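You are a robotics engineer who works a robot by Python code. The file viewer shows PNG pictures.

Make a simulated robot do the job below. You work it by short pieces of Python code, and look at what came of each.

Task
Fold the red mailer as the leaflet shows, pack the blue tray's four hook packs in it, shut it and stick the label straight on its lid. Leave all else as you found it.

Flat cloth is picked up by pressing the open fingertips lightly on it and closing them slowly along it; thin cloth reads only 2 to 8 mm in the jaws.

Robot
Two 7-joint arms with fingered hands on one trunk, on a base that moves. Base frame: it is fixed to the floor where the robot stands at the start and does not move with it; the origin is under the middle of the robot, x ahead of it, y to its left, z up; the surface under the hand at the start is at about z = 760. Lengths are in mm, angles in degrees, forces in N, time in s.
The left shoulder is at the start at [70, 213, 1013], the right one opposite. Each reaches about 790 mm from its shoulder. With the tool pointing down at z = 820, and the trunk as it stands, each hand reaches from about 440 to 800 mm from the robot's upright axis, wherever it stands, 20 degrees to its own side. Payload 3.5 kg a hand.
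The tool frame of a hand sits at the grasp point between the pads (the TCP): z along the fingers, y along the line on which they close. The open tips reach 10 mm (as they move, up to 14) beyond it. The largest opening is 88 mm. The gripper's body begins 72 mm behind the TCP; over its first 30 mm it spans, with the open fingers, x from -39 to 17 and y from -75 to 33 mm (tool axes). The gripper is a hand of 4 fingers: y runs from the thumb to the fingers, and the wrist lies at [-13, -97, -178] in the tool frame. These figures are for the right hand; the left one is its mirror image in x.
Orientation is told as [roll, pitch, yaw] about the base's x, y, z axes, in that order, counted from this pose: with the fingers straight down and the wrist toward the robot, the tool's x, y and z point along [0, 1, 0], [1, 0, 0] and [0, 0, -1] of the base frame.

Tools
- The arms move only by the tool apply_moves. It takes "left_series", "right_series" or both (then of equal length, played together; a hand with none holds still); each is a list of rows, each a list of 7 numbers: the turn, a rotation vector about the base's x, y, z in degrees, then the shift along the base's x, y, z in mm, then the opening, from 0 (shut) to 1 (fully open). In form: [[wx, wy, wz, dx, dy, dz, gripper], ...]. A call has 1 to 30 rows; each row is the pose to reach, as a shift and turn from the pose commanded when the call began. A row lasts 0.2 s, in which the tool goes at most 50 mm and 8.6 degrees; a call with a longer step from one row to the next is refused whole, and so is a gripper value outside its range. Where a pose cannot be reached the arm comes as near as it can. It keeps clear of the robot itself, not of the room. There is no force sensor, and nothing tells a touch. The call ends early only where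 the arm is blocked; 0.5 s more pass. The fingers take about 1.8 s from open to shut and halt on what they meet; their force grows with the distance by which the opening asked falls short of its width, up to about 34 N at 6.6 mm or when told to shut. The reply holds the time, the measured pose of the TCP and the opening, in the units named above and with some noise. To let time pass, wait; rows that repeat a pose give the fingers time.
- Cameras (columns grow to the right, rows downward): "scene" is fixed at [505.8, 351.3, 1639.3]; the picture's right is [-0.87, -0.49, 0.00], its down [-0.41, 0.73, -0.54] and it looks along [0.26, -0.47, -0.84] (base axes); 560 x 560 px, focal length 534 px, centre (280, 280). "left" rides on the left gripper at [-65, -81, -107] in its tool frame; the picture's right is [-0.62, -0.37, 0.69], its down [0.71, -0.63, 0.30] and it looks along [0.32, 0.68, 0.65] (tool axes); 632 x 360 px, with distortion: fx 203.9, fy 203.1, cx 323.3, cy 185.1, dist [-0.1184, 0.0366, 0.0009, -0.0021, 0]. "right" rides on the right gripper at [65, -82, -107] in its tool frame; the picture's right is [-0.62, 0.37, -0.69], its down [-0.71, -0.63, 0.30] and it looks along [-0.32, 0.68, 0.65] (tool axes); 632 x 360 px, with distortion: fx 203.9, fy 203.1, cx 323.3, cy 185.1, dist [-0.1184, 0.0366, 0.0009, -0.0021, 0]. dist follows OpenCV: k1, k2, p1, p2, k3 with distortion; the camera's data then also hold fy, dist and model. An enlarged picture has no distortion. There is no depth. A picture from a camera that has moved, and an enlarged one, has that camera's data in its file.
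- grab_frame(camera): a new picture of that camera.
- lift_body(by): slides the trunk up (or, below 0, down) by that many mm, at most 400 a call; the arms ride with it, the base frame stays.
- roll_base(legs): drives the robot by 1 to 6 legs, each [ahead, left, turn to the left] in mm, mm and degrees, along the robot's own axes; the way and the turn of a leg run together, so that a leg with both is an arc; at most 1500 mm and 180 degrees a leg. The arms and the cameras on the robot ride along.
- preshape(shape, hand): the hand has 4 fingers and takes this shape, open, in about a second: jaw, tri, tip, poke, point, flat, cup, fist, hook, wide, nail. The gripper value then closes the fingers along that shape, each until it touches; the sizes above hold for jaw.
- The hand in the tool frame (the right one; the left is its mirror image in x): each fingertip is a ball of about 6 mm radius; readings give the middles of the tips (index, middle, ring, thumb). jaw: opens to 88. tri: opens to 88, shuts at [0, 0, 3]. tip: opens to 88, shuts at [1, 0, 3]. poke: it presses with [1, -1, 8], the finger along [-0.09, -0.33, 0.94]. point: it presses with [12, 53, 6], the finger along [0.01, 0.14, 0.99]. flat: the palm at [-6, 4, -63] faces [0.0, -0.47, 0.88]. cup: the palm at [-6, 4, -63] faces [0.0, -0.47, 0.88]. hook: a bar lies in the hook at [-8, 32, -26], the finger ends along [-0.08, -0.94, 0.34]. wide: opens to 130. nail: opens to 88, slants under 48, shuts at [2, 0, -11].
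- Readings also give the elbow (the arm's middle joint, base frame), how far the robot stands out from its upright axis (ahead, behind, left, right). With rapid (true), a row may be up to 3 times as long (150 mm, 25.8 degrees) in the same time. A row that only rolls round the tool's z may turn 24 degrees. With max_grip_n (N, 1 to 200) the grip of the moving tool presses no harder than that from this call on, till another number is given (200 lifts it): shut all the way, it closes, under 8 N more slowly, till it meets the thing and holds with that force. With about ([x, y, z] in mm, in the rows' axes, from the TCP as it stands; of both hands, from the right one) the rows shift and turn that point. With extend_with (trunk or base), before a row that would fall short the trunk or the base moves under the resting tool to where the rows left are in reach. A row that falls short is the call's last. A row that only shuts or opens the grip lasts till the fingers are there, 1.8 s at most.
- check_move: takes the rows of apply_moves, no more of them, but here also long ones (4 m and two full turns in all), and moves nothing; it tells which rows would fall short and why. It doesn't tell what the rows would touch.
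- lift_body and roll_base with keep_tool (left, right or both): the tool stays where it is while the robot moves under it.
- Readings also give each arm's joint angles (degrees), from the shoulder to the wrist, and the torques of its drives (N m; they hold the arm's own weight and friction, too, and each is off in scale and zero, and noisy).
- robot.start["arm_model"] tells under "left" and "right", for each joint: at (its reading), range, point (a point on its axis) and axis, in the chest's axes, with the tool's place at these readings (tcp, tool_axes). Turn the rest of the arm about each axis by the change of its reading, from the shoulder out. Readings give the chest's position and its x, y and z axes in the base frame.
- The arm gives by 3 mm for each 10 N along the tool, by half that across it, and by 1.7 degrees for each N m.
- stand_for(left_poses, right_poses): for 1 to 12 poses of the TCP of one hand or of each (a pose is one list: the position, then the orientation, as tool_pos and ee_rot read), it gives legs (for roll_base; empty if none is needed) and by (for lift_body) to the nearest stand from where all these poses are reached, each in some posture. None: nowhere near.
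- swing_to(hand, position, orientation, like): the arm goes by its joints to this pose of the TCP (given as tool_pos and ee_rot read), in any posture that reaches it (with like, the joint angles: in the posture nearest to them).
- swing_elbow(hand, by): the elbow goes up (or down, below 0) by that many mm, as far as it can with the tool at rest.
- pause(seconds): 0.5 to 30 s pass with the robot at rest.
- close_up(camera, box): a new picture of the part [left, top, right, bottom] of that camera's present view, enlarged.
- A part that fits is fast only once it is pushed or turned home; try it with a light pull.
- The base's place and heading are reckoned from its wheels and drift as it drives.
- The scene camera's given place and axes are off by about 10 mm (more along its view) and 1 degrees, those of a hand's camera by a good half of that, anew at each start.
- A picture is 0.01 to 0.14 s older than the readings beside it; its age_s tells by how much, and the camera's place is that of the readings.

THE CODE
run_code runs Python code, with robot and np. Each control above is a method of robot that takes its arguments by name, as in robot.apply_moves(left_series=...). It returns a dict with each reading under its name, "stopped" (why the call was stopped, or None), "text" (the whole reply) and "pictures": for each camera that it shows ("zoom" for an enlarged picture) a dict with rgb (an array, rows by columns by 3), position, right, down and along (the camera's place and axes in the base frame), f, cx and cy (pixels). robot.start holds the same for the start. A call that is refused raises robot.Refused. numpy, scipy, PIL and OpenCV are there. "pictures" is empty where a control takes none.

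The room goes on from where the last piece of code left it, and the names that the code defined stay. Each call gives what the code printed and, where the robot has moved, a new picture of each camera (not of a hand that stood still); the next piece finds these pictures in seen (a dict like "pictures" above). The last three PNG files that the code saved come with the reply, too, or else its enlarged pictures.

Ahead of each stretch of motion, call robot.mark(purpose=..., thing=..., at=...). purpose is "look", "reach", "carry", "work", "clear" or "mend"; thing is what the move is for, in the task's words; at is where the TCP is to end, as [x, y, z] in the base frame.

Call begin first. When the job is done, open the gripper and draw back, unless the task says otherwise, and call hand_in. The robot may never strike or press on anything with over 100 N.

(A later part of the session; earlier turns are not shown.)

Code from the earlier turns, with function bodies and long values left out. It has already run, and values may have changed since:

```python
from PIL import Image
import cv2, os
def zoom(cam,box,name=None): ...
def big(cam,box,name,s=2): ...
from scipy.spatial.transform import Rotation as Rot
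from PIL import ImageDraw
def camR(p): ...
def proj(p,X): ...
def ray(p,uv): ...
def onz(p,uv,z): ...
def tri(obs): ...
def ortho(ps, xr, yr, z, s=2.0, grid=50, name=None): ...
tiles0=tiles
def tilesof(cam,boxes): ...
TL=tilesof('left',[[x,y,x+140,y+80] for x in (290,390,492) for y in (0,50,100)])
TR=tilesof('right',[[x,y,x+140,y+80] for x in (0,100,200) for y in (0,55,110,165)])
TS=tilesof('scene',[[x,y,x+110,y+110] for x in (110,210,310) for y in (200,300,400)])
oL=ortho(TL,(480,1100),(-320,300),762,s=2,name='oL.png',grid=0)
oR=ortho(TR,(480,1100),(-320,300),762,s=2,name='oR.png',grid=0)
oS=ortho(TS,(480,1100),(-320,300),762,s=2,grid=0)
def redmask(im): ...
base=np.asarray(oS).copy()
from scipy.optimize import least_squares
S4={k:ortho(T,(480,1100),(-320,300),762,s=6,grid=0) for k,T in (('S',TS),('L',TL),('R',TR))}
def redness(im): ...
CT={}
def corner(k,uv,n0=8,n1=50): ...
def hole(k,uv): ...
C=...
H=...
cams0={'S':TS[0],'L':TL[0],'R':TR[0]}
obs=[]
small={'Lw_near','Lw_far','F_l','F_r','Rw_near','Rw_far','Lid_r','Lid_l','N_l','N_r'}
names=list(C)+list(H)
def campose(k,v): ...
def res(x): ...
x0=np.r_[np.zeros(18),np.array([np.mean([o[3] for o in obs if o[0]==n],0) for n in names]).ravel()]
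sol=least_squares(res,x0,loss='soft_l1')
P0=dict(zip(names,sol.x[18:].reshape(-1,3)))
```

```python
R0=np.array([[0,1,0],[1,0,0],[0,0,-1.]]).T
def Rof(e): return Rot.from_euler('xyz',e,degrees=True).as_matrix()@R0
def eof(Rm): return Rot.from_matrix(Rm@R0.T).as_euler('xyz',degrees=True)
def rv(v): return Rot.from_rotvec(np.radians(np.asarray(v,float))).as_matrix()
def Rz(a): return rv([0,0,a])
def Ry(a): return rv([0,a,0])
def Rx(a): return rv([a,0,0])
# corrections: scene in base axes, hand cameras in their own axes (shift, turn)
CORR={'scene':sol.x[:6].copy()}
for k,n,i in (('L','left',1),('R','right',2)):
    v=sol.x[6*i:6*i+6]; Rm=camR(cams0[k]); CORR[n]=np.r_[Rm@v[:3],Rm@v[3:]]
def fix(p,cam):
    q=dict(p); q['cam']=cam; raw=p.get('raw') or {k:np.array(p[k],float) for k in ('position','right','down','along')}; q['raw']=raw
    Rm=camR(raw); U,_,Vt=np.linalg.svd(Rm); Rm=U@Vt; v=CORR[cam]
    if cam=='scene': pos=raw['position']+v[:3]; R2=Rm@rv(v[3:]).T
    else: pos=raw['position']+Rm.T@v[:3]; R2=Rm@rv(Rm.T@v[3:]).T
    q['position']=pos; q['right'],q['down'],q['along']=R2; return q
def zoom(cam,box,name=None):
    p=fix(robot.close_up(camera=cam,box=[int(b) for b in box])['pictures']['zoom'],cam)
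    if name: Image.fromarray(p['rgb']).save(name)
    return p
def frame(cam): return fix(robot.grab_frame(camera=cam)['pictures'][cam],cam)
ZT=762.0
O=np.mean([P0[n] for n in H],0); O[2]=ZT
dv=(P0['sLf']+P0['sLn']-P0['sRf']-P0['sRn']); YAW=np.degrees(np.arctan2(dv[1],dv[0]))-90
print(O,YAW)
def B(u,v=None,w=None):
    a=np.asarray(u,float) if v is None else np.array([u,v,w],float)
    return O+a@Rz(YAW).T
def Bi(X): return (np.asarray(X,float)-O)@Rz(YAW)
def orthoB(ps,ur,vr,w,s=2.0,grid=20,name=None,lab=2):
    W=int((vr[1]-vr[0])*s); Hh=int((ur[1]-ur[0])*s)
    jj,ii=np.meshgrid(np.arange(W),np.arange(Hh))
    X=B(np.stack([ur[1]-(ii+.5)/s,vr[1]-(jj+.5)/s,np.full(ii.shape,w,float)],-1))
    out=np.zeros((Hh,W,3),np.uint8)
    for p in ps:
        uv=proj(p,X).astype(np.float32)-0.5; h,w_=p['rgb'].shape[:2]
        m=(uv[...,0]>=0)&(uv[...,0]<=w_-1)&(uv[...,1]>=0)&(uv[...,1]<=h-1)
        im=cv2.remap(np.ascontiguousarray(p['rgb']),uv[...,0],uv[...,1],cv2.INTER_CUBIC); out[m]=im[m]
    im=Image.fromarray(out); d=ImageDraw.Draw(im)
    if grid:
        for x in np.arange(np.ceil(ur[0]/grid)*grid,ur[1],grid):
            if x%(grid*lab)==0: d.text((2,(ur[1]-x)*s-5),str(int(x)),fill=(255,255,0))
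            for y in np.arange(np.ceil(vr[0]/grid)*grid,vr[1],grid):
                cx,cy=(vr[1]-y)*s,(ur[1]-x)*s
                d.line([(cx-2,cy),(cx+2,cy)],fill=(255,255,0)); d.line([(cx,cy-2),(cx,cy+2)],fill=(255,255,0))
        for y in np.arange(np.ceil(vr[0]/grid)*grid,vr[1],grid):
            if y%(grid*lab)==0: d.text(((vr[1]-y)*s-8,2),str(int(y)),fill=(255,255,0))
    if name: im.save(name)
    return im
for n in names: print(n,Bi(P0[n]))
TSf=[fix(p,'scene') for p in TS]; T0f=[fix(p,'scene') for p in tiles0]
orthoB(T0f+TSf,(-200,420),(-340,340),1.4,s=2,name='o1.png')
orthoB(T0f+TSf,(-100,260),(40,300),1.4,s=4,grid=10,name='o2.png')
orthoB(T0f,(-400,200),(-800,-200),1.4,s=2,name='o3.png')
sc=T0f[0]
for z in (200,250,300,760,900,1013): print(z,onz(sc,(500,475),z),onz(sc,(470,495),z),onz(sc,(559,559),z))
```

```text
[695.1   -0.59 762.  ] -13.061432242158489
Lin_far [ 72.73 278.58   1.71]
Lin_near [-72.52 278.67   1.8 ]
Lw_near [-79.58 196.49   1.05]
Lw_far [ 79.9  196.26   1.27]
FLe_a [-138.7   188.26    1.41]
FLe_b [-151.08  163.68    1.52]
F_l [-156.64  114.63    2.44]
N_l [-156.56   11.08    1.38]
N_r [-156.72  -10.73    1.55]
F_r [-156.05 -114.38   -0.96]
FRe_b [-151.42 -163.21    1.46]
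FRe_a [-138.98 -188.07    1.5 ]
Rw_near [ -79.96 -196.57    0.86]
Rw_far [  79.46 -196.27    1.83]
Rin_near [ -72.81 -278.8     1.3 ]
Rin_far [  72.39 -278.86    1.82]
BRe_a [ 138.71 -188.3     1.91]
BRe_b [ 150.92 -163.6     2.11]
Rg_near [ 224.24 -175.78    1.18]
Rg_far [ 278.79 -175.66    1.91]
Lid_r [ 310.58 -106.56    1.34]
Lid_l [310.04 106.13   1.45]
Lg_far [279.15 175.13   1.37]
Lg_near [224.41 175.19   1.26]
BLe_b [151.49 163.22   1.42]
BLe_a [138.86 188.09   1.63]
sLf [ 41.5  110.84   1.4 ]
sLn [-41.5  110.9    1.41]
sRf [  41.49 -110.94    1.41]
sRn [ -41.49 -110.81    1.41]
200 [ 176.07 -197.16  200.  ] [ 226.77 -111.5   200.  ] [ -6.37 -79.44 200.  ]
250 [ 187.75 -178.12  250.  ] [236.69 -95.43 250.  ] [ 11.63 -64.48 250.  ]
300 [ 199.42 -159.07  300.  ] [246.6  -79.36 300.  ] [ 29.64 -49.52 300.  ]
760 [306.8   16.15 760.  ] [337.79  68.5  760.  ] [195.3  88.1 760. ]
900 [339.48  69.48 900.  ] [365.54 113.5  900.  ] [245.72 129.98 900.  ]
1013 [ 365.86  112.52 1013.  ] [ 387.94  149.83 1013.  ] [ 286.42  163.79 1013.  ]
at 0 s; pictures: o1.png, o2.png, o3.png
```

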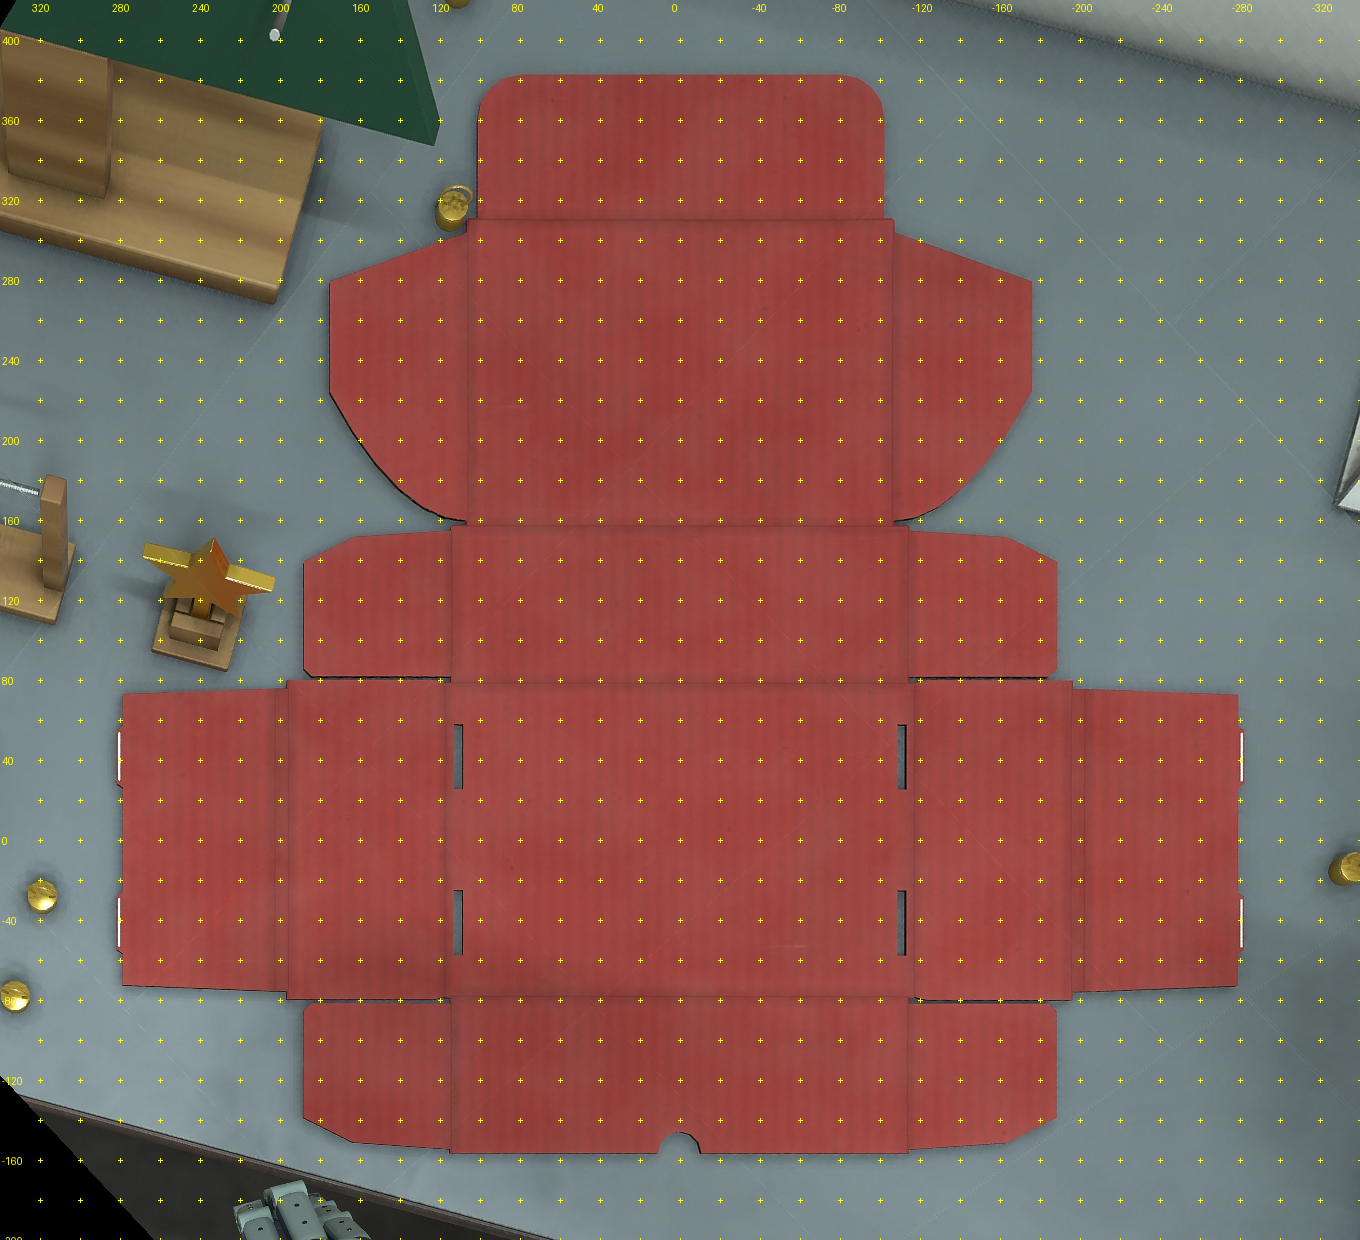

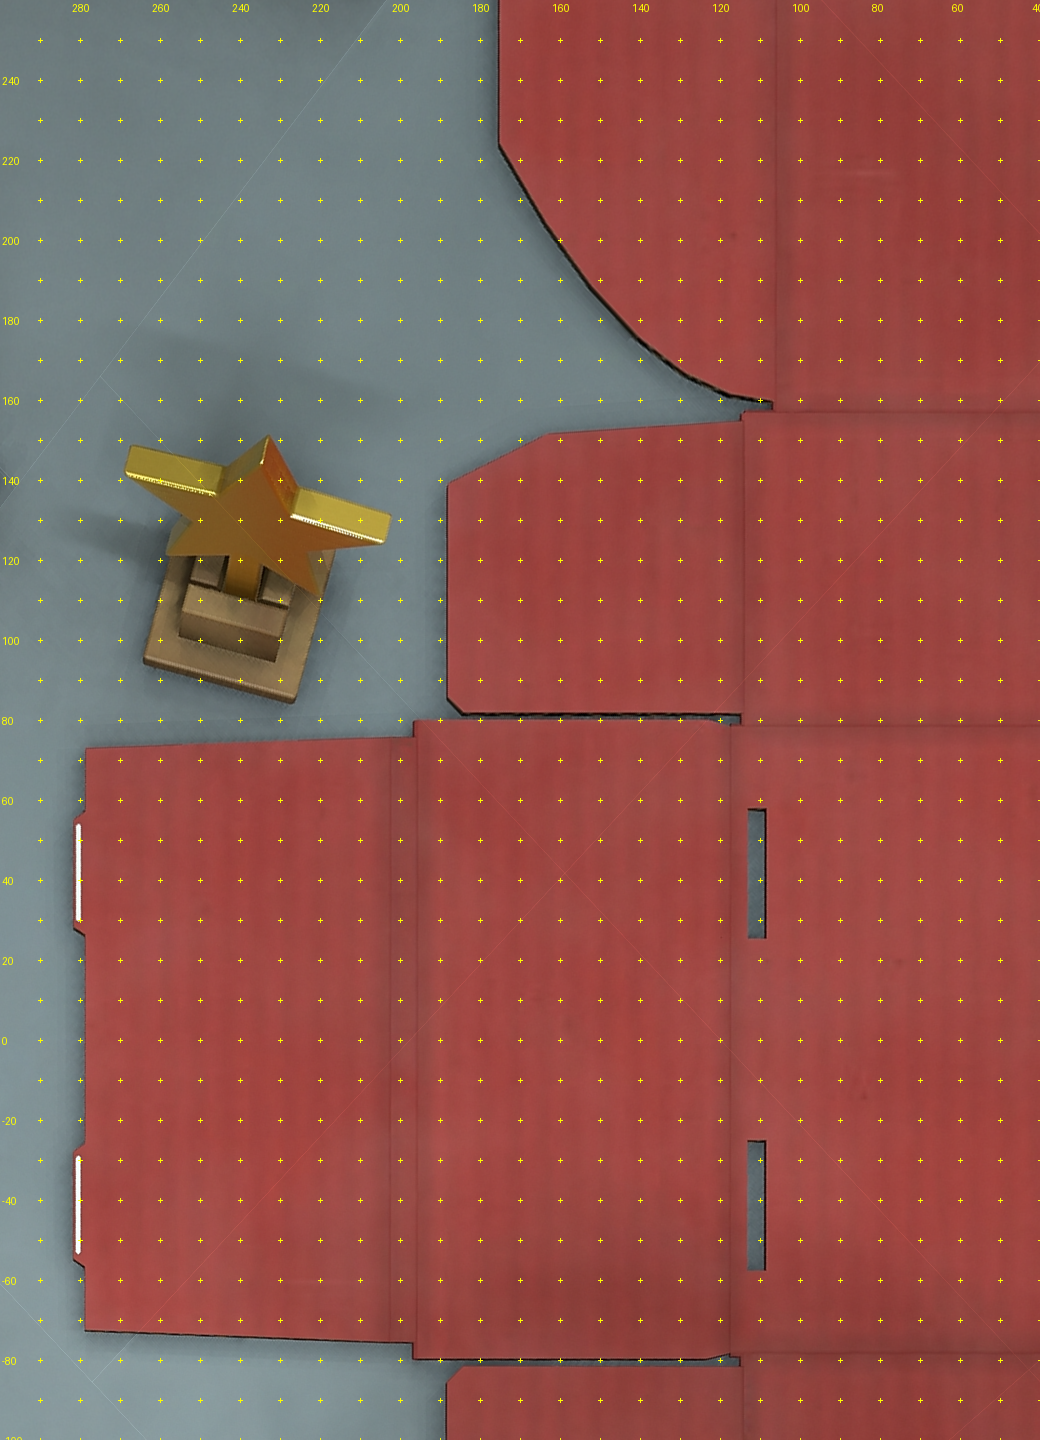

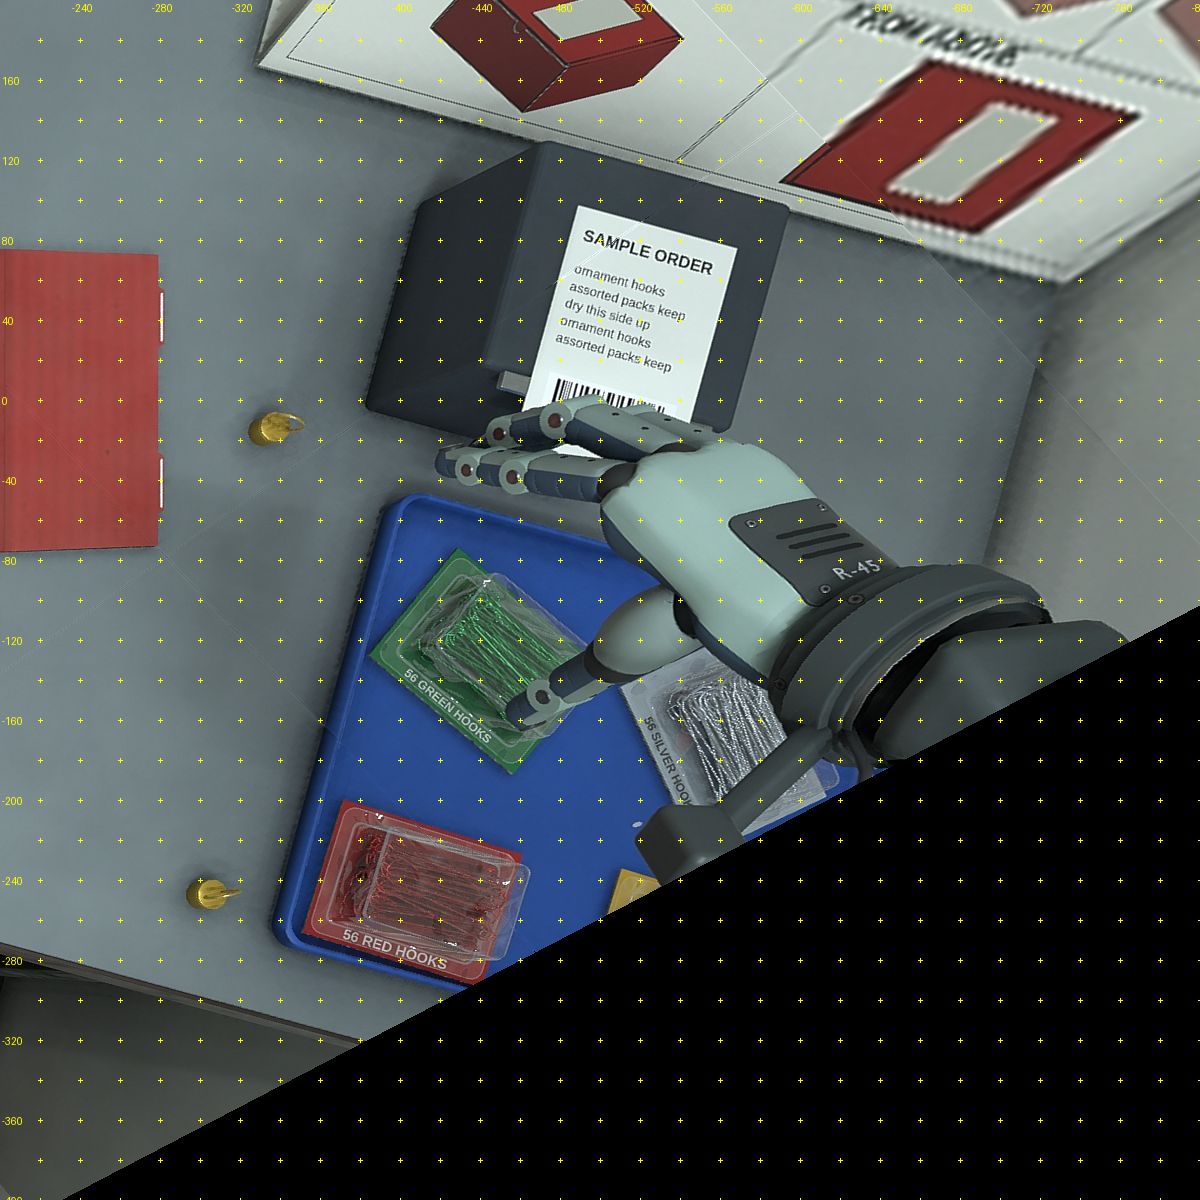

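```python
ps=zoom('scene',[425,175,525,275]); pr=zoom('right',[245,135,425,315])
st=robot.start
Tr=(np.array(st['right_tool_pos']),Rof(st['right_ee_rot']))
for n,a,b in [('itip',(178,553),(603,178)),('iDIP',(223,539),(618,152)),('iPIP',(306,477),(675,132)),('iMCP',(470,325),(835,90)),('tIP',(870,755),(440,557)),('tMCP',(880,590),(630,510)),('tCMC',(880,400),(915,330))]:
    X,e=tri([(ps,np.array(a)/2),(pr,np.array(b)/2)]); print(n,(X-Tr[0])@Tr[1],np.round(e,1))
# points on the tool's y-z plane seen by the scene camera
def ontoolplane(p,uv,T,x):
    d=ray(p,uv); n=T[1][:,0]; t=(x-(p['position']-T[0])@n)/(d@n); return (p['position']+t*d-T[0])@T[1]
for n,uv,x in [('mPIP',(243,333),-3),('mDIP',(189,436),-3),('wristscrew',(1067,137),10),('platescrew',(756,186),5),('nailtip',(135,552),5),('nailroot',(152,510),5),('tnail',(925,838),0)]:
    print(n,ontoolplane(ps,np.array(uv)/2,Tr,x))
AM=st['arm_model']
def fk(side,q,full=False):
    m=AM[side]; Rm=np.eye(3); t=np.zeros(3); pts=[]
    for i in range(7):
        p=np.array(m['point'][i]); a=np.array(m['axis'][i]); a=a/np.linalg.norm(a)
        pts.append(Rm@p+t)
        Ri=rv(a*(q[i]-m['at'][i])); t=t+Rm@(p-Ri@p); Rm=Rm@Ri
    Ta=np.array(m['tool_axes']).T
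    out=(Rm@np.array(m['tcp'])+t,Rm@Ta)
    return out+(np.array(pts),) if full else out
def chestof(r): return np.array(r['chest position'],float),np.array(r['chest axes'],float).T
def ik(side,pos,Rm,chest,q0,wq=0.02):
    cp,cR=chest; pc=cR.T@(pos-cp); Rc=cR.T@Rm; rg=np.array(AM[side]['range'])
    def f(q):
        p,R_=fk(side,q); return np.r_[p-pc,3*np.degrees(Rot.from_matrix(R_@Rc.T).as_rotvec()),wq*(q-q0)]
    s=least_squares(f,np.clip(q0,rg[:,0]+3.1,rg[:,1]-3.1),bounds=(rg[:,0]+3,rg[:,1]-3))
    return s.x,np.linalg.norm(s.fun[:6])
ch=chestof(st)
for s in ('left','right'):
    p,R_=fk(s,st[s+'_joint angles']); print(ch[0]+ch[1]@p,eof(ch[1]@R_))
```

```text
itip [ 7.74 46.81  2.95] [0.5 0.5]
iDIP [ 14.13  41.33 -10.16] [0.2 0.2]
iPIP [ 15.75  34.22 -29.76] [0.1 0.1]
iMCP [ 14.96  22.86 -65.51] [1. 1.]
tIP [ 10.82 -47.19 -15.97] [0.2 0.2]
tMCP [  5.85 -38.22 -41.06] [0.5 0.5]
tCMC [ 13.01 -26.38 -79.06] [0.3 0.3]
mPIP [ -3.    50.53 -30.66]
mDIP [-3.   52.17 -7.48]
wristscrew [  10.    -30.95 -127.71]
platescrew [  5.    -1.56 -97.69]
nailtip [ 5.   52.52 10.2 ]
nailroot [ 5.   52.47  0.62]
tnail [  0.   -59.98   7.69]
[502.88 247.52 898.  ] [ 0.05 -0.18  0.03]
[ 507.59 -235.62  976.11] [-0.04 -0.06 -0.07]
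at 0 s; pictures: 062_zoom.png, 063_zoom.png
```

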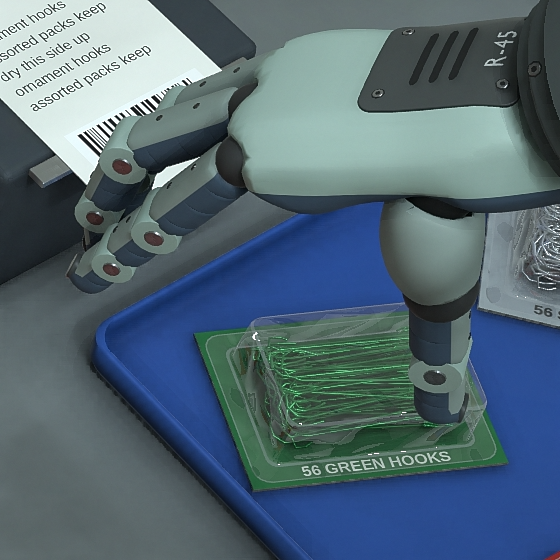

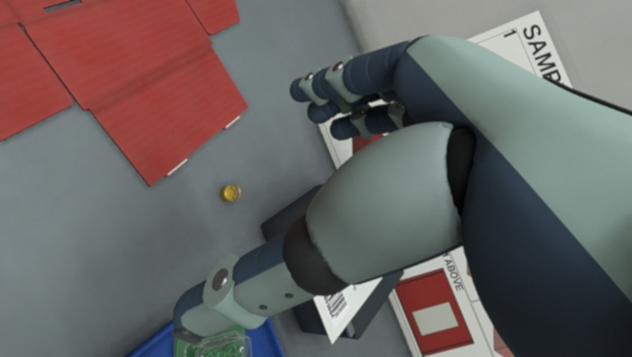

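```python
def ori(yaw=0,pitch=0,roll=0): return Rz(YAW+yaw)@Ry(pitch)@Rx(roll)@R0
def chest_at(D,lat,dz):
    p=B(-D,lat,0); p[2]=1012.6+dz; return p+Rz(YAW)@np.array([3,0,0]),Rz(YAW)
def bestik(side,pos,Rm,ch):
    best=None
    for q0 in ([150,20,0,110,0,0,0],[110,60,-40,100,0,0,0],[110,60,40,100,0,0,0],[60,40,60,90,0,0,0],[60,40,-60,90,0,0,0]):
        q,e=ik(side,pos,Rm,ch,np.array(q0,float))
        if best is None or e<best[1]-0.5: best=(q,e)
    return best
tests=[('left',B(-135,60,12),ori(0,-15)),('right',B(0,-40,8),ori(60)),('right',B(190,-130,12),ori(35,-15)),('right',B(110,-188,40),ori(-90,50)),
('right',B(60,-100,100),ori(30,-20)),('left',B(0,112,25),ori(-90)),('right',B(0,-112,25),ori(90)),('left',B(-55,240,12),ori(0,-15)),
('right',B(-245,-405,20),ori(-15)),('right',B(-270,-540,20),ori(-15)),('right',B(-130,-440,20),ori(-40)),('right',B(-20,-450,80),ori(-15,-70)),('right',B(100,0,290),ori(0,-40))]
for D,dz in ((520,0),(520,80),(550,0)):
    ch=chest_at(D,-15,dz); print(D,dz,ch[0])
    for s,p,R_ in tests:
        q,e=bestik(s,p,R_,ch); print('  ',s,Bi(p),np.round(q),round(e,1))
```

```text
520 0 [ 188.09  101.63 1012.6 ]
   left [-135.   60.   12.] [124. -15.  50. 141.  81.  35.  69.] 11.9
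   right [ -0. -40.   8.] [129.  -2.  11.  98. -22.  -7. -45.] 0.0
   right [ 190. -130.   12.] [108.   5.   5.  57. -25.  -7. -28.] 0.0
   right [ 110. -188.   40.] [113.  11.  23.  53.  25. -60.  67.] 0.0
   right [  60. -100.  100.] [140.   8.  10. 109. -16.  18. -31.] 0.0
   left [ -0. 112.  25.] [124.  10.   0.  84. -40. -37. -72.] 0.0
   right [   0. -112.   25.] [124.   7.   3.  85. -39. -35. -69.] 0.0
   left [-55. 240.  12.] [140.  24.  -5. 135.  -9.  47. -30.] 0.0
   right [-245. -405.   20.] [123.  16. -77. 141. -81.  12. -53.] 31.0
   right [-270. -540.   20.] [167.  37. -80. 126. -40.   2. -61.] 0.0
   right [-130. -440.   20.] [152.  23. -25. 132.  11.  24.   6.] 0.0
   right [ -20. -450.   80.] [ 165.  113.  -24.  113.  -62.   13. -134.] 0.1
   right [100.  -0. 290.] [158. -20.  30.  95.  33.  13.  23.] 0.0
520 80 [ 188.09  101.63 1092.6 ]
   left [-135.   60.   12.] [ 82.  28.  44. 135. -35.  97. -86.] 0.1
   right [ -0. -40.   8.] [116.  -5.   8.  92. -24.  -0. -48.] 0.0
   right [ 190. -130.   12.] [ 94.   5.   4.  45. -27.  -5. -28.] 0.0
   right [ 110. -188.   40.] [102.  11.  24.  48.  22. -55.  67.] 0.0
   right [  60. -100.  100.] [127.   6.   7. 106. -22.  27. -36.] 0.0
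   left [ -0. 112.  25.] [112.   8.  -1.  79. -41. -31. -75.] 0.0
   right [   0. -112.   25.] [112.   5.   1.  79. -40. -29. -73.] 0.0
   left [-55. 240.  12.] [120.  21.  -7. 127. -26.  55. -38.] 0.0
   right [-245. -405.   20.] [112.  30. -57. 141. -81.  35. -69.] 8.8
   right [-270. -540.   20.] [151.  51. -72. 120. -47.  12. -65.] 0.0
   right [-130. -440.   20.] [135.  29. -19. 127.  10.  35.   7.] 0.0
   right [ -20. -450.   80.] [  15.   66.  108.   95.  -81.   13. -124.] 0.1
   right [100.  -0. 290.] [146. -20.  33.  98.  42.  25.  27.] 0.0
550 0 [ 158.86  108.41 1012.6 ]
   left [-135.   60.   12.] [135. -20.  39. 139.  58.  40.  61.] 0.1
   right [ -0. -40.   8.] [125.  -3.   9.  89. -24. -11. -43.] 0.0
   right [ 190. -130.   12.] [ 99.   5.  10.  39. -23. -17. -27.] 0.1
   right [ 110. -188.   40.] [104.   6.  17.  33.  17. -71.  72.] 0.1
   right [  60. -100.  100.] [136.   6.   9. 101. -17.  14. -29.] 0.0
   left [ -0. 112.  25.] [119.  10.   2.  73. -42. -42. -67.] 0.0
   right [   0. -112.   25.] [119.   7.   4.  73. -41. -40. -65.] 0.0
   left [-55. 240.  12.] [138.  20.  -4. 129.  -7.  42. -25.] 0.0
   right [-245. -405.   20.] [119.   8. -75. 141. -81.  18. -45.] 19.4
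   right [-270. -540.   20.] [167.  38. -73. 124. -34.   3. -57.] 0.0
   right [-130. -440.   20.] [149.  22. -21. 127.  13.  20.   9.] 0.0
   right [ -20. -450.   80.] [  52.   75.   75.  105.  -81.   26. -124.] 0.2
   right [100.  -0. 290.] [152. -20.  27.  87.  32.  11.  19.] 0.0
at 0 s; pictures: none, as the robot has not moved
```

```python
from scipy.spatial.transform import Slerp
LAST=robot.start; CMD={}
def meas(side,r=None):
    r=r or LAST; return np.array(r[side+'_tool_pos'],float),Rof(r[side+'_ee_rot'])
def sync(side,g=None):
    p,R_=meas(side); CMD[side]=(p,R_,CMD[side][2] if g is None else g)
sync('left',1.0); sync('right',1.0)
def ang(Ra,Rb): return np.degrees(Rot.from_matrix(Rb@Ra.T).magnitude())
def lerp(a,b,t):
    r=Rot.from_matrix(b[1]@a[1].T).as_rotvec()
    return (a[0]+(b[0]-a[0])*t,Rot.from_rotvec(r*t).as_matrix()@a[1],a[2]+(b[2]-a[2])*t)
def route(start,wps,v=35,w=7,n=None,gs=0.12):
    P=[CMD[start] if isinstance(start,str) else start]
    for q in wps:
        q=list(q)+[None]*(3-len(q)); P.append(tuple(P[-1][i] if q[i] is None else q[i] for i in range(3)))
    d=[max(np.linalg.norm(b[0]-a[0])/v,ang(a[1],b[1])/w,abs(b[2]-a[2])/gs,1e-6) for a,b in zip(P,P[1:])]
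    c=np.r_[0,np.cumsum(d)]; n=max(n or 1,int(np.ceil(c[-1]-1e-6)))
    out=[]
    for t in np.linspace(0,c[-1],n+1)[1:]:
        i=min(np.searchsorted(c,t-1e-9)-1,len(d)-1); i=max(i,0); out.append(lerp(P[i],P[i+1],min(1,(t-c[i])/d[i])))
    return out
def rowsof(side,poses):
    p0,R_,_=CMD[side]
    return [[float(x) for x in list(np.degrees(Rot.from_matrix(q[1]@R_.T).as_rotvec()))+list(q[0]-p0)+[float(np.clip(q[2],0,1))]] for q in poses]
def tips(side,r=None):
    r=r or LAST; p,R_=meas(side,r); return p+np.array(r[side+'_fingertips'])@R_.T
def report(sides=('left','right')):
    for s in sides:
        p,R_=meas(s); c=CMD[s]
        print(s,LAST[s+'_shape'],'box',Bi(p).round(1),'err',((p-c[0])@Rz(YAW)).round(1),'rot',(np.degrees(Rot.from_matrix(R_@c[1].T).as_rotvec())@Rz(YAW)).round(1),'w',LAST[s+'_width'],'q',np.round(LAST[s+'_joint angles']))
        print('   tips tool',LAST[s+'_fingertips'],'box',Bi(tips(s)).round(1).tolist())
        print('   tq',LAST[s+'_joint torques'])
LOG=[]
def took(r):
    global LAST
    LAST=r; LOG.append({k:v for k,v in r.items() if k!='pictures'})
    if r['stopped']: print('STOPPED',r['stopped'],'\n',r['text'][:600])
    return r
def play(left=None,right=None,quiet=False,**kw):
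    D={k:list(v) for k,v in (('left',left),('right',right)) if v}
    n=max(len(v) for v in D.values())
    for k in D: D[k]+= [D[k][-1]]*(n-len(D[k]))
    for i in range(0,n,30):
        r=took(robot.apply_moves(**{k+'_series':rowsof(k,v[i:i+30]) for k,v in D.items()},**kw))
        for k,v in D.items(): CMD[k]=v[i:i+30][-1]
        if r['stopped'] or 'short' in r['text']:
            print(r['text'][:900]); report(D.keys()); raise RuntimeError('move did not end as asked')
    if not quiet: report(D.keys())
    return r
def check(left=None,right=None):
    D={k:list(v) for k,v in (('left',left),('right',right)) if v}
    n=max(len(v) for v in D.values())
    for k in D: D[k]+= [D[k][-1]]*(n-len(D[k]))
    idx=sorted(set(np.linspace(0,n-1,min(n,30)).round().astype(int)))
    r=robot.check_move(**{k+'_series':rowsof(k,[v[i] for i in idx]) for k,v in D.items()}); print(r['text'][:900]); return r
def mark(p,t,at): robot.mark(purpose=p,thing=t,at=[float(round(x,1)) for x in at])
goal=B(-545,-5,0)[:2]; here=np.array(LAST['robot x, y, heading'][:2])
d=Rz(-YAW/2)[:2,:2]@(goal-here); print(goal,d)
mark('reach','red mailer',B(0,-236,270))
r=took(robot.roll_base(legs=[[float(d[0]),float(d[1]),float(YAW)]])); print(r['text'])
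r=took(robot.lift_body(by=60)); print(r['text'])
sync('left'); sync('right'); report()
```

```text
[163.07 117.7 ] [147.8  140.02]
t: 2.2
left_tool_pos: [711.4, 252.5, 895.7]
left_ee_rot: [0.1, 0.1, -12.9]
left_width: 87.5
left_shape: jaw
left_fingertips: [[-4.7, 48.5, 2.0], [9.3, 50.6, 3.3], [22.6, 50.1, 0.2], [1.0, -49.3, 0.4]]
left_joint angles: [160.5, 3.2, -8.4, 120.1, -5.2, -3.5, -7.0]
left_joint torques: [7.21, -1.01, 0.25, -3.04, -0.2, 0.39, 0.09]
left_elbow: [405.6, 310.0, 1282.5]
right_tool_pos: [607.1, -216.3, 975.8]
right_ee_rot: [0.0, 0.2, -12.9]
right_width: 87.7
right_shape: jaw
right_fingertips: [[5.1, 49.5, 2.4], [-9.0, 50.2, 3.3], [-23.5, 49.5, 0.3], [0.5, -50.4, 1.0]]
right_joint angles: [169.7, 9.3, 1.3, 113.7, 7.7, -18.4, -8.4]
right_joint torques: [9.37, -2.13, 1.53, -4.72, -0.14, 0.5, 0.09]
right_elbow: [255.6, -159.5, 1294.7]
trunk travel left (down, up): [-576.0, 264.0]
robot x, y, heading: [161.5, 127.7, -13.0]
stands out: [573.0, 265.0, 301.0, 313.0]
chest position: [166.0, 126.1, 1012.7]
chest axes: [[0.9748, -0.2233, -0.0023], [0.2233, 0.9748, 0.0002], [0.0022, -0.0007, 1.0]]
t: 3.5
left_tool_pos: [711.5, 253.6, 954.6]
left_ee_rot: [0.1, 0.2, -12.9]
left_width: 87.5
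left_shape: jaw
left_fingertips: [[-4.7, 48.5, 2.0], [9.3, 50.6, 3.3], [22.6, 50.1, 0.2], [1.0, -49.3, 0.4]]
left_joint angles: [160.4, 3.1, -8.4, 120.0, -5.3, -3.5, -7.0]
left_joint torques: [7.02, -1.18, 0.08, -2.9, -0.17, 0.38, 0.1]
left_elbow: [406.1, 310.4, 1338.8]
right_tool_pos: [608.8, -216.8, 1035.2]
right_ee_rot: [0.0, 0.3, -12.9]
right_width: 87.7
right_shape: jaw
right_fingertips: [[5.1, 49.5, 2.4], [-9.0, 50.2, 3.3], [-23.5, 49.5, 0.3], [0.5, -50.4, 1.0]]
right_joint angles: [169.6, 9.5, 1.6, 113.8, 8.0, -18.4, -8.4]
right_joint torques: [9.52, -2.01, 1.68, -4.99, -0.11, 0.37, 0.1]
right_elbow: [254.9, -159.4, 1354.7]
trunk travel left (down, up): [-636.0, 204.0]
robot x, y, heading: [161.5, 127.7, -13.0]
stands out: [574.0, 265.0, 301.0, 314.0]
chest position: [166.9, 125.5, 1071.7]
chest axes: [[0.9747, -0.2234, -0.003], [0.2234, 0.9747, 0.0], [0.0029, -0.0007, 1.0]]
left jaw box [-41.5 251.3 192.6] err [0. 0. 0.] rot [0. 0. 0.] w 87.5 q [160.   3.  -8. 120.  -5.  -4.  -7.]
   tips tool [[-4.7, 48.5, 2.0], [9.3, 50.6, 3.3], [22.6, 50.1, 0.2], [1.0, -49.3, 0.4]] box [[7.0, 246.8, 190.4], [9.1, 260.8, 189.1], [8.6, 274.1, 192.3], [-90.8, 252.2, 192.4]]
   tq [7.02, -1.18, 0.08, -2.9, -0.17, 0.38, 0.1]
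right jaw box [ -35.2 -230.1  273.2] err [0. 0. 0.] rot [0. 0. 0.] w 87.7 q [170.  10.   2. 114.   8. -18.  -8.]
   tips tool [[5.1, 49.5, 2.4], [-9.0, 50.2, 3.3], [-23.5, 49.5, 0.3], [0.5, -50.4, 1.0]] box [[14.3, -224.9, 270.5], [15.0, -239.0, 269.6], [14.4, -253.5, 272.6], [-85.6, -229.8, 272.5]]
   tq [9.52, -2.01, 1.68, -4.99, -0.11, 0.37, 0.1]
at 4 s; pictures: scene, right, left
```

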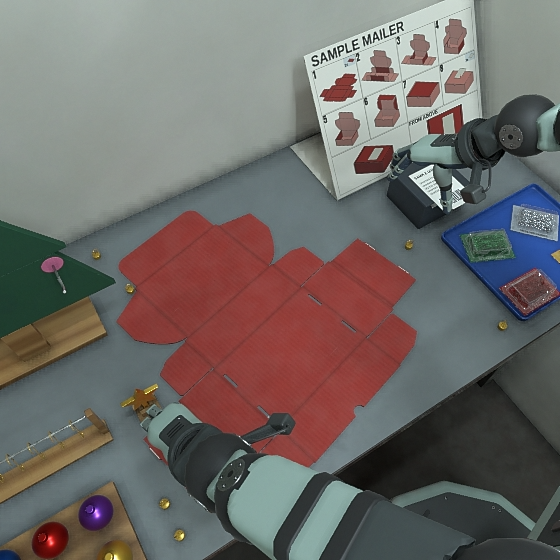

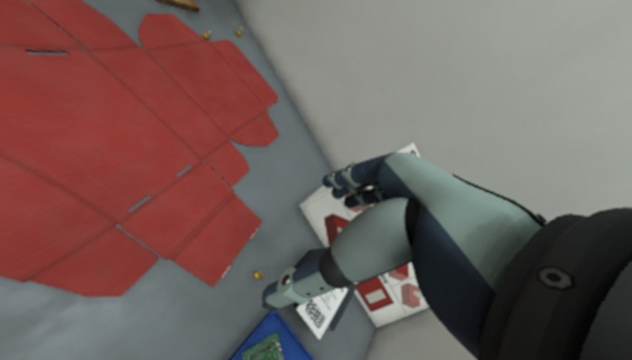

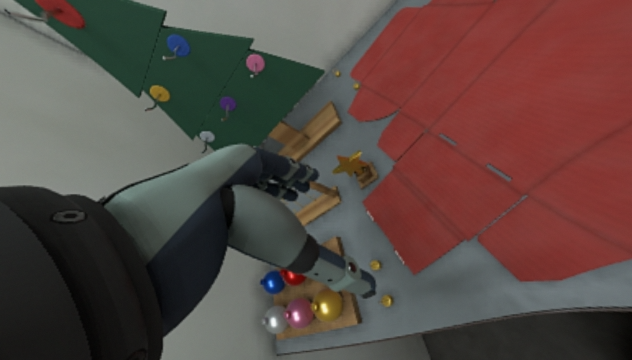

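```python
from scipy.ndimage import map_coordinates
TH=1.5
def mir(P,su=1,sv=1): return [(a*su,b*sv) for a,b in P]
notch=[(-156.6+11*np.sin(t),11*np.cos(t)) for t in np.linspace(0,np.pi,7)]
ear=[(81.6,114.3),(81.6,184.5),(85.5,188.2),(138.8,188.2),(151.2,163.4),(155,114.3)]
wing=[(159.6,106.3),(161.3,117.8),(166.4,129.2),(175.6,140.8),(188.5,152.3),(204.8,163.8),(224.3,175.4),(279,175.4),(304,106.3)]
inner=[(-76,202.7),(-72.6,278.7),(-57.5,278.7),(-55,281.6),(-28,281.6),(-25.5,278.7),(25.5,278.7),(28,281.6),(55,281.6),(57.5,278.7),(72.6,278.7),(76,202.7)]
tk=[(310.3,101.7)]+[(361+22*np.sin(t),79.7+22*np.cos(t)) for t in np.linspace(0,np.pi/2,5)]
PAN={'floor':(None,None,None,[(-78.5,-117.5),(78.5,-117.5),(78.5,117.5),(-78.5,117.5)]),
'front':('floor',(-78.5,0),(0,1),[(-78.5,114.5),(-156.6,114.5)]+notch+[(-156.6,-114.5),(-78.5,-114.5)]),
'back':('floor',(78.5,0),(0,-1),[(78.5,114.5),(157,114.5),(157,-114.5),(78.5,-114.5)]),
'lid':('back',(157,0),(0,-1),[(157,106.3),(310.3,106.3),(310.3,-106.3),(157,-106.3)]),
'tuck':('lid',(310.3,0),(0,-1),tk+mir(tk,1,-1)[::-1])}
for s,sv in (('L',1),('R',-1)):
    PAN['eF'+s]=('front',(0,114.3*sv),(sv,0),mir(ear,-1,sv)); PAN['eB'+s]=('back',(0,114.3*sv),(sv,0),mir(ear,1,sv))
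    PAN['wing'+s]=('lid',(0,106.3*sv),(sv,0),mir(wing,1,sv))
    PAN['out'+s]=('floor',(0,117.5*sv),(sv,0),mir([(-79.7,117.5),(-79.7,196.3),(79.7,196.3),(79.7,117.5)],1,sv))
    PAN['str'+s]=('out'+s,(0,196.3*sv),(sv,0),mir([(-76,196.3),(-76,202.7),(76,202.7),(76,196.3)],1,sv))
    PAN['in'+s]=('str'+s,(0,202.7*sv),(sv,0),mir(inner,1,sv))
ST={k:0.0 for k in PAN if k!='floor'}; ST.update(du=0.,dv=0.,dyaw=0.)
def panT(st):
    T={'floor':(Rz(st['dyaw']),np.array([st['du'],st['dv'],st.get('dw',0.)]))}
    for k,(par,h,ax,_) in PAN.items():
        if par is None: continue
        Rp,tp=T[par]; Rl=rv(np.array([ax[0],ax[1],0.])*st[k]); hp=np.array([h[0],h[1],TH/2])
        T[k]=(Rp@Rl,tp+Rp@(hp-Rl@hp))
    return T
def ppt(st,k,u,v,w=TH):
    R_,t=panT(st)[k]; return R_@np.array([u,v,w],float)+t
def polys(st,w=TH/2):
    T=panT(st); return {k:np.c_[np.array(PAN[k][3]),np.full(len(PAN[k][3]),w)]@T[k][0].T+T[k][1] for k in PAN}
def overlay(p,st,name=None,s=1,col=(0,255,0),pts=None):
    im=Image.fromarray(p['rgb']); im=im.resize((int(im.width*s),int(im.height*s)),Image.LANCZOS); d=ImageDraw.Draw(im)
    for k,P in polys(st).items():
        for a,b in zip(P,np.roll(P,-1,0)):
            q=proj(p,B(np.linspace(a,b,8)))*s
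            if (np.abs(q)<5000).all(): d.line([tuple(x) for x in q],fill=col)
    if pts is not None:
        for x in proj(p,np.array(pts))*s: d.ellipse([x[0]-3,x[1]-3,x[0]+3,x[1]+3],outline=(255,255,0))
    if name: im.save(name)
    return im
def redimg(p):
    if 'red' not in p:
        a=cv2.GaussianBlur(p['rgb'].astype(np.float32),(0,0),0.7); p['red']=(a[...,0]-0.5*(a[...,1]+a[...,2]))
    return p['red']
SAMP=[]
for k in PAN:
    P=np.array(PAN[k][3],float)
    for a,b in zip(P,np.roll(P,-1,0)):
        L=np.linalg.norm(b-a); 
        if L<8: continue
        t=(b-a)/L; nrm=np.array([t[1],-t[0]])
        if cv2.pointPolygonTest(P.astype(np.float32),tuple((a+b)/2+nrm*0.5),False)>0: nrm=-nrm
        for x in np.linspace(3,L-3,max(1,int(L/6))): SAMP.append((k,a+t*x,nrm,t))
def samp3(st,idx=None,flat=False,cam=None):
    T=panT(st); X=[];Tn=[];Nn=[]
    for k,q,nrm,t in (SAMP if idx is None else [SAMP[i] for i in idx]):
        R_,tt=T[k]; w=TH
        if cam is not None and (cam-(R_@np.r_[q,0]+tt))@R_[:,2]<0: w=0
        X.append(R_@np.r_[q,w]+tt); Tn.append(R_@np.r_[t,0]); Nn.append(R_@np.r_[nrm,0])
    return np.array(X),np.array(Tn),np.array(Nn)
def match(p,st,rng):
    X,Tn,Nn=samp3(st,cam=Bi(p['position'])); uv=proj(p,B(X)); t=proj(p,B(X+Tn))-uv; o=proj(p,B(X+Nn))-uv
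    n=np.c_[t[:,1],-t[:,0]]; n/=np.linalg.norm(n,axis=1)[:,None]+1e-9; n*=np.sign((n*o).sum(1))[:,None]
    h,w=p['rgb'].shape[:2]; ss=np.arange(-rng-4,rng+4.01,0.5); out=[]; red=redimg(p)
    for i in np.where((uv[:,0]>5)&(uv[:,0]<w-5)&(uv[:,1]>5)&(uv[:,1]<h-5))[0]:
        q=uv[i]+ss[:,None]*n[i]-0.5; pr=map_coordinates(red,[q[:,1],q[:,0]],order=1,mode='nearest'); best=None
        for j in range(8,len(ss)-9):
            hi=pr[j-8:j-4].mean(); lo=pr[j+5:j+9].mean()
            if hi>22 and lo<0.2*hi and lo<10:
                th=0.5*(hi+max(lo,0))
                if pr[j]>=th>pr[j+1]:
                    x=ss[j]+0.5*(pr[j]-th)/(pr[j]-pr[j+1])
                    if best is None or abs(x)<abs(best): best=x
        if best is not None: out.append((i,uv[i]+best*n[i],n[i]))
    return out
def moved(p,v):
    q=dict(p); q['position']=p['position']+v[:3]; q['right'],q['down'],q['along']=camR(p)@rv(v[3:]).T; return q
def pnp(ps,st,rngs=(25,12,5,3)):
    v=np.zeros(6)
    for rng in rngs:
        for p in ps: redimg(p)
        M=[match(moved(p,v),st,rng) for p in ps]; Xs=[B(samp3(st,[m[0] for m in mm],cam=Bi(p['position']))[0]) if mm else None for p,mm in zip(ps,M)]
        def f(v):
            r=[((proj(moved(p,v),X)-np.array([m[1] for m in mm]))*np.array([m[2] for m in mm])).sum(1) for p,mm,X in zip(ps,M,Xs) if mm]
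            return np.concatenate(r+[v[:3]/30,v[3:]/3])
        s=least_squares(f,v,loss='cauchy',f_scale=max(0.5,rng/6)); v=s.x
    return v,len(s.fun),np.median(np.abs(s.fun))
CAL=[]
def addcal(side,ps,stand,rd,st=None):
    v,n,e=pnp(ps,st or ST); q=moved(ps[0],v)
    CAL.append(dict(side=side,stand=stand,raw=ps[0]['raw'],pos=Bi(q['position']),R=camR(q)@Rz(YAW),tool=meas(side,rd))); print(side,stand,v,n,round(e,2))
addcal('left',[fix(p,'left') for p in TL],0,robot.start); addcal('right',[fix(p,'right') for p in TR],0,robot.start)
TL1=tilesof('left',[[x,y,x+160,y+90] for x in (340,472) for y in (0,70,140,200)])
TR1=tilesof('right',[[x,y,x+160,y+90] for x in (0,130) for y in (0,70,140,210)])
addcal('left',TL1,1,LAST); addcal('right',TR1,1,LAST)
print(pnp(TSf,ST))
TRAY=tilesof('scene',[[440,180,560,300],[450,220,560,330]]); LAB0=zoom('scene',[385,148,475,238])
orthoB(TRAY,(-320,-30),(-680,-320),4,s=3,name='o1.png')
big('right',[230,270,350,360],'z1.png')
```

```text
left 0 [-0.02  0.35 -0.06 -0.11  0.    0.03] 238 0.14
right 0 [-0.02 -0.26 -0.79  0.03 -0.08  0.05] 396 0.18
left 1 [-2.23 -2.73  0.61 -0.    0.09  0.05] 268 0.17
right 1 [-4.58 -2.88 -0.47 -0.21  0.02 -0.04] 363 0.24
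(array([-0.93, -1.6 ,  0.65,  0.09, -0.03,  0.07]), 409, np.float64(0.2308624822560278))
at 4 s; pictures: o1.png, z1.png
```

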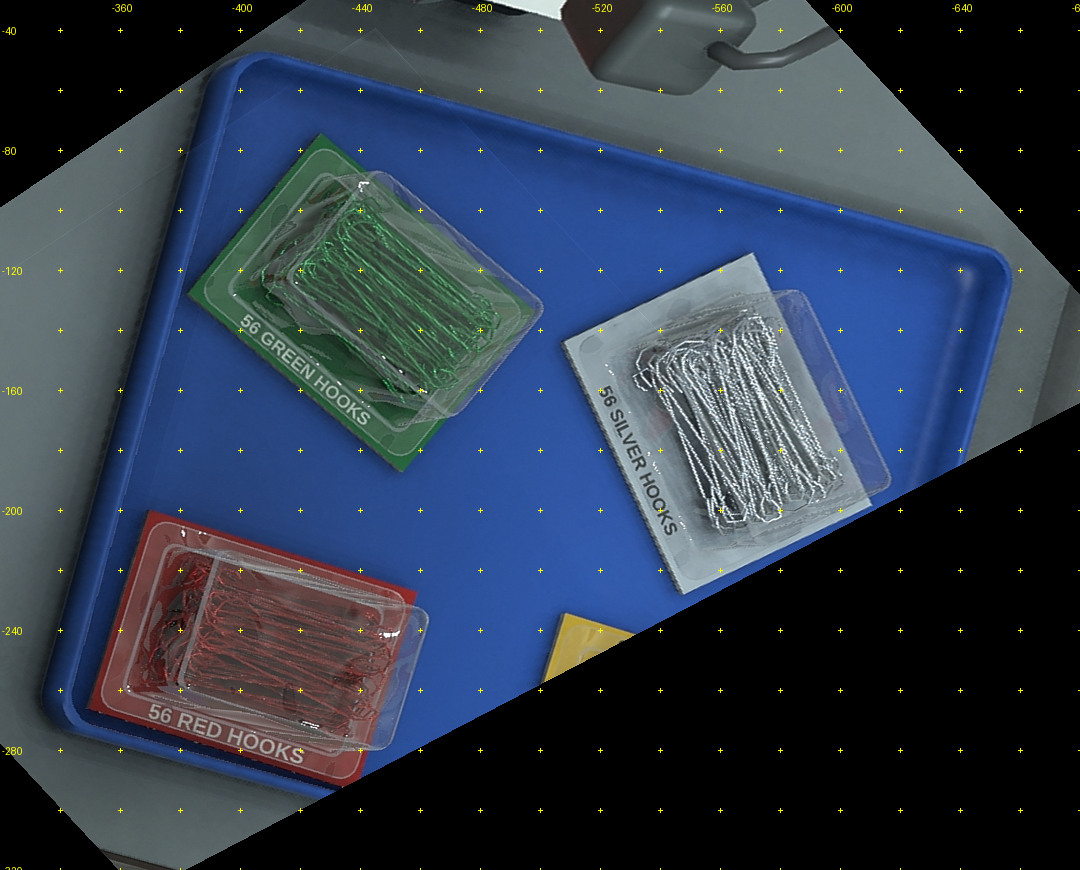

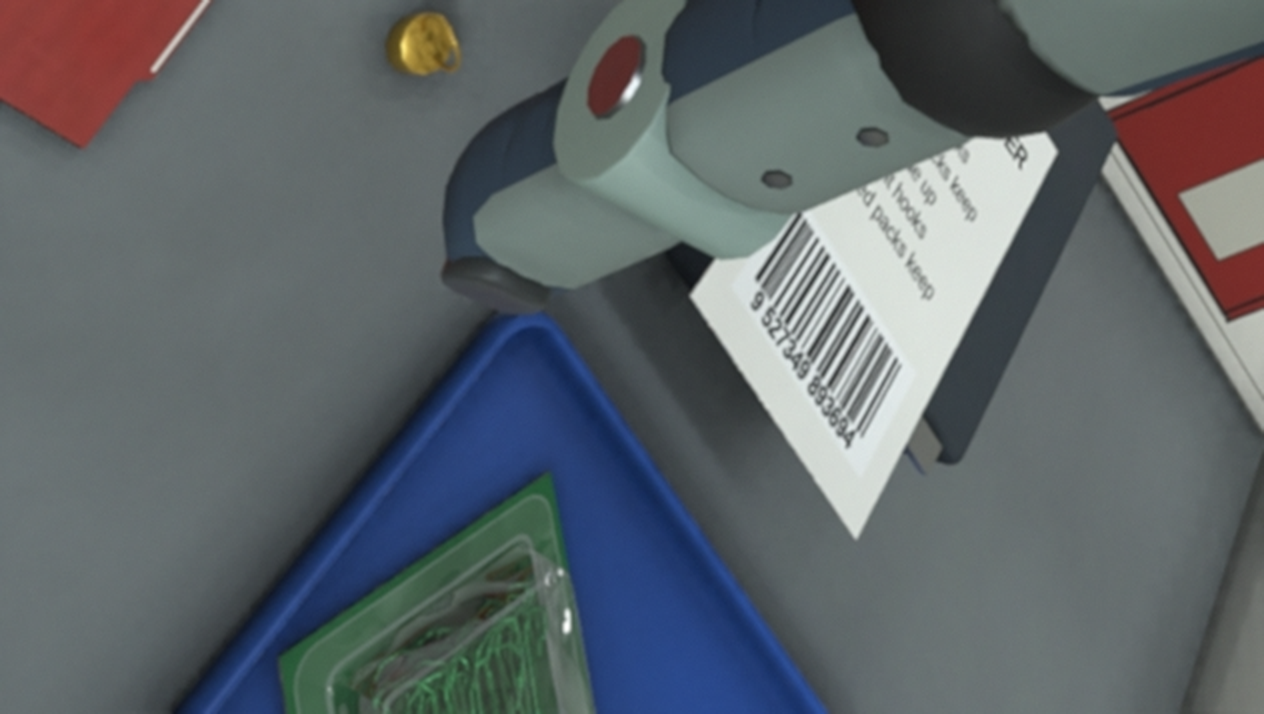

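```python
v,_,_=pnp(TSf,ST); q=moved(TSf[0],v); SC=(Bi(q['position']),camR(q)@Rz(YAW))
_fix0=fix
def fix(p,cam):
    q=_fix0(p,cam)
    if cam=='scene':
        q['position']=B(SC[0]); q['right'],q['down'],q['along']=SC[1]@Rz(YAW).T
    return q
ZKNOWN=[760.,3.]
def calibrate(stand):
    global O,YAW
    ns=max(c['stand'] for c in CAL)+1
    def f(x):
        r=[]
        for c in CAL:
            v=x[:6] if c['side']=='left' else x[6:12]; s=x[13+3*c['stand']:16+3*c['stand']]
            Rm=camR(c['raw']); U,_,Vt=np.linalg.svd(Rm); Rm=U@Vt
            pos=c['raw']['position']+Rm.T@v[:3]; R2=Rm@rv(Rm.T@v[3:]).T
            pb=np.array([s[0],s[1],x[12]])+Rz(s[2])@c['pos']; Rb=c['R']@Rz(s[2]).T
            r+=list((pos-pb)/0.7)+list(np.degrees(Rot.from_matrix(R2.T@Rb).as_rotvec())/0.12)
        for v in (x[:6],x[6:12]): r+=list(v[:3]/3.5)+list(v[3:]/0.35)
        r+=[(x[12]-ZKNOWN[0])/ZKNOWN[1]]
        return np.array(r)
    s=least_squares(f,np.r_[CORR['left'],CORR['right'],O[2],np.tile([O[0],O[1],YAW],ns)],loss='soft_l1'); x=s.x
    CORR['left']=x[:6]; CORR['right']=x[6:12]; O=np.array([x[13+3*stand],x[14+3*stand],x[12]]); YAW=x[15+3*stand]
    print('cal cost',round(s.cost,1),'L',x[:6],'R',x[6:12],'O',O,'YAW',round(YAW,2))
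calibrate(1)
L1=route('left',[(B(-138,50,60),ori(0,-12),0.45)],n=8)
R1=route('right',[(B(20,-50,50),ori(65),0.6)],n=8)
check(L1,R1)
check(route('left',[(B(-138,50,60),ori(0,-12),0.45),(B(-146,50,6),ori(0,-20))],n=8))
```

```text
cal cost 4.1 L [ 1.95  2.72 -0.48  0.14  0.19  0.03] R [ 0.61 -1.09  2.6   0.35  0.11  0.22] O [699.91   2.2  761.85] YAW -12.95
every row is in reach
left fingertips at the last pose, as now bent (base frame): [[621.0, 67.0, 832.0], [625.0, 80.0, 831.0], [628.0, 94.0, 834.0], [527.0, 93.0, 812.0]]
right fingertips at the last pose, as now bent (base frame): [[733.0, -10.0, 810.0], [744.0, -18.0, 809.0], [755.0, -26.0, 812.0], [676.0, -91.0, 811.0]]
left hand would fall short: row 9 (row 9: joint 5 at its end (1 is at the shoulder); short by 23.0 mm and 3.0 degrees; another posture of the arm reaches the last pose; with extend_with the robot looks for a place from which the rows are in reach)
left fingertips at the last pose, as now bent (base frame): [[611.0, 69.0, 785.0], [616.0, 82.0, 784.0], [618.0, 96.0, 787.0], [522.0, 95.0, 751.0]]
at 4 s; pictures: scene
```

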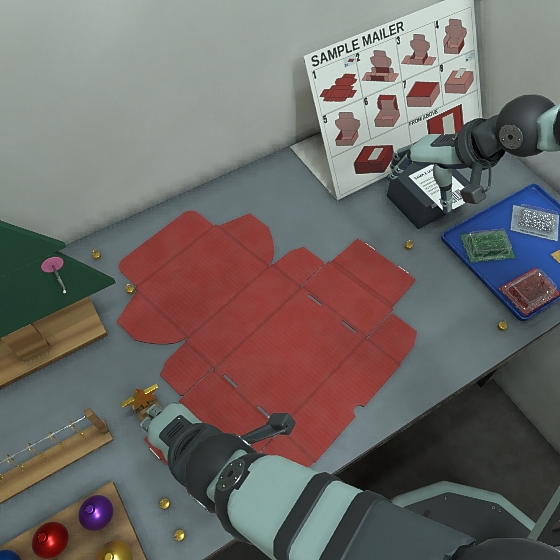

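```python
for v_,yw,pt in ((50,0,-12),(50,-20,-15),(50,-30,-20),(20,-20,-20),(0,-30,-20),(90,-20,-15),(20,0,-15)):
    print('==',v_,yw,pt)
    r=robot.check_move(left_series=rowsof('left',route('left',[(B(-138,v_,60),ori(yw,pt),0.45),(B(-146,v_,8),ori(yw,pt))],n=8)))
    print(r['text'].split('\n')[0][:200])
print(r.keys())
```

```text
== 50 0 -12
every row is in reach
== 50 -20 -15
every row is in reach
== 50 -30 -20
every row is in reach
== 20 -20 -20
every row is in reach
== 0 -30 -20
every row is in reach
== 90 -20 -15
every row is in reach
== 20 0 -15
left hand would fall short: row 10 (row 10: the arm would meet the robot's body; short by 4.0 mm and 0.0 degrees; another posture of the arm reaches the last pose; with extend_with the robot looks for
dict_keys(['stopped', 'text', 'left hand would fall short', 'left fingertips at the last pose, as now bent (base frame)', 'pictures'])
at 4 s; pictures: scene
```

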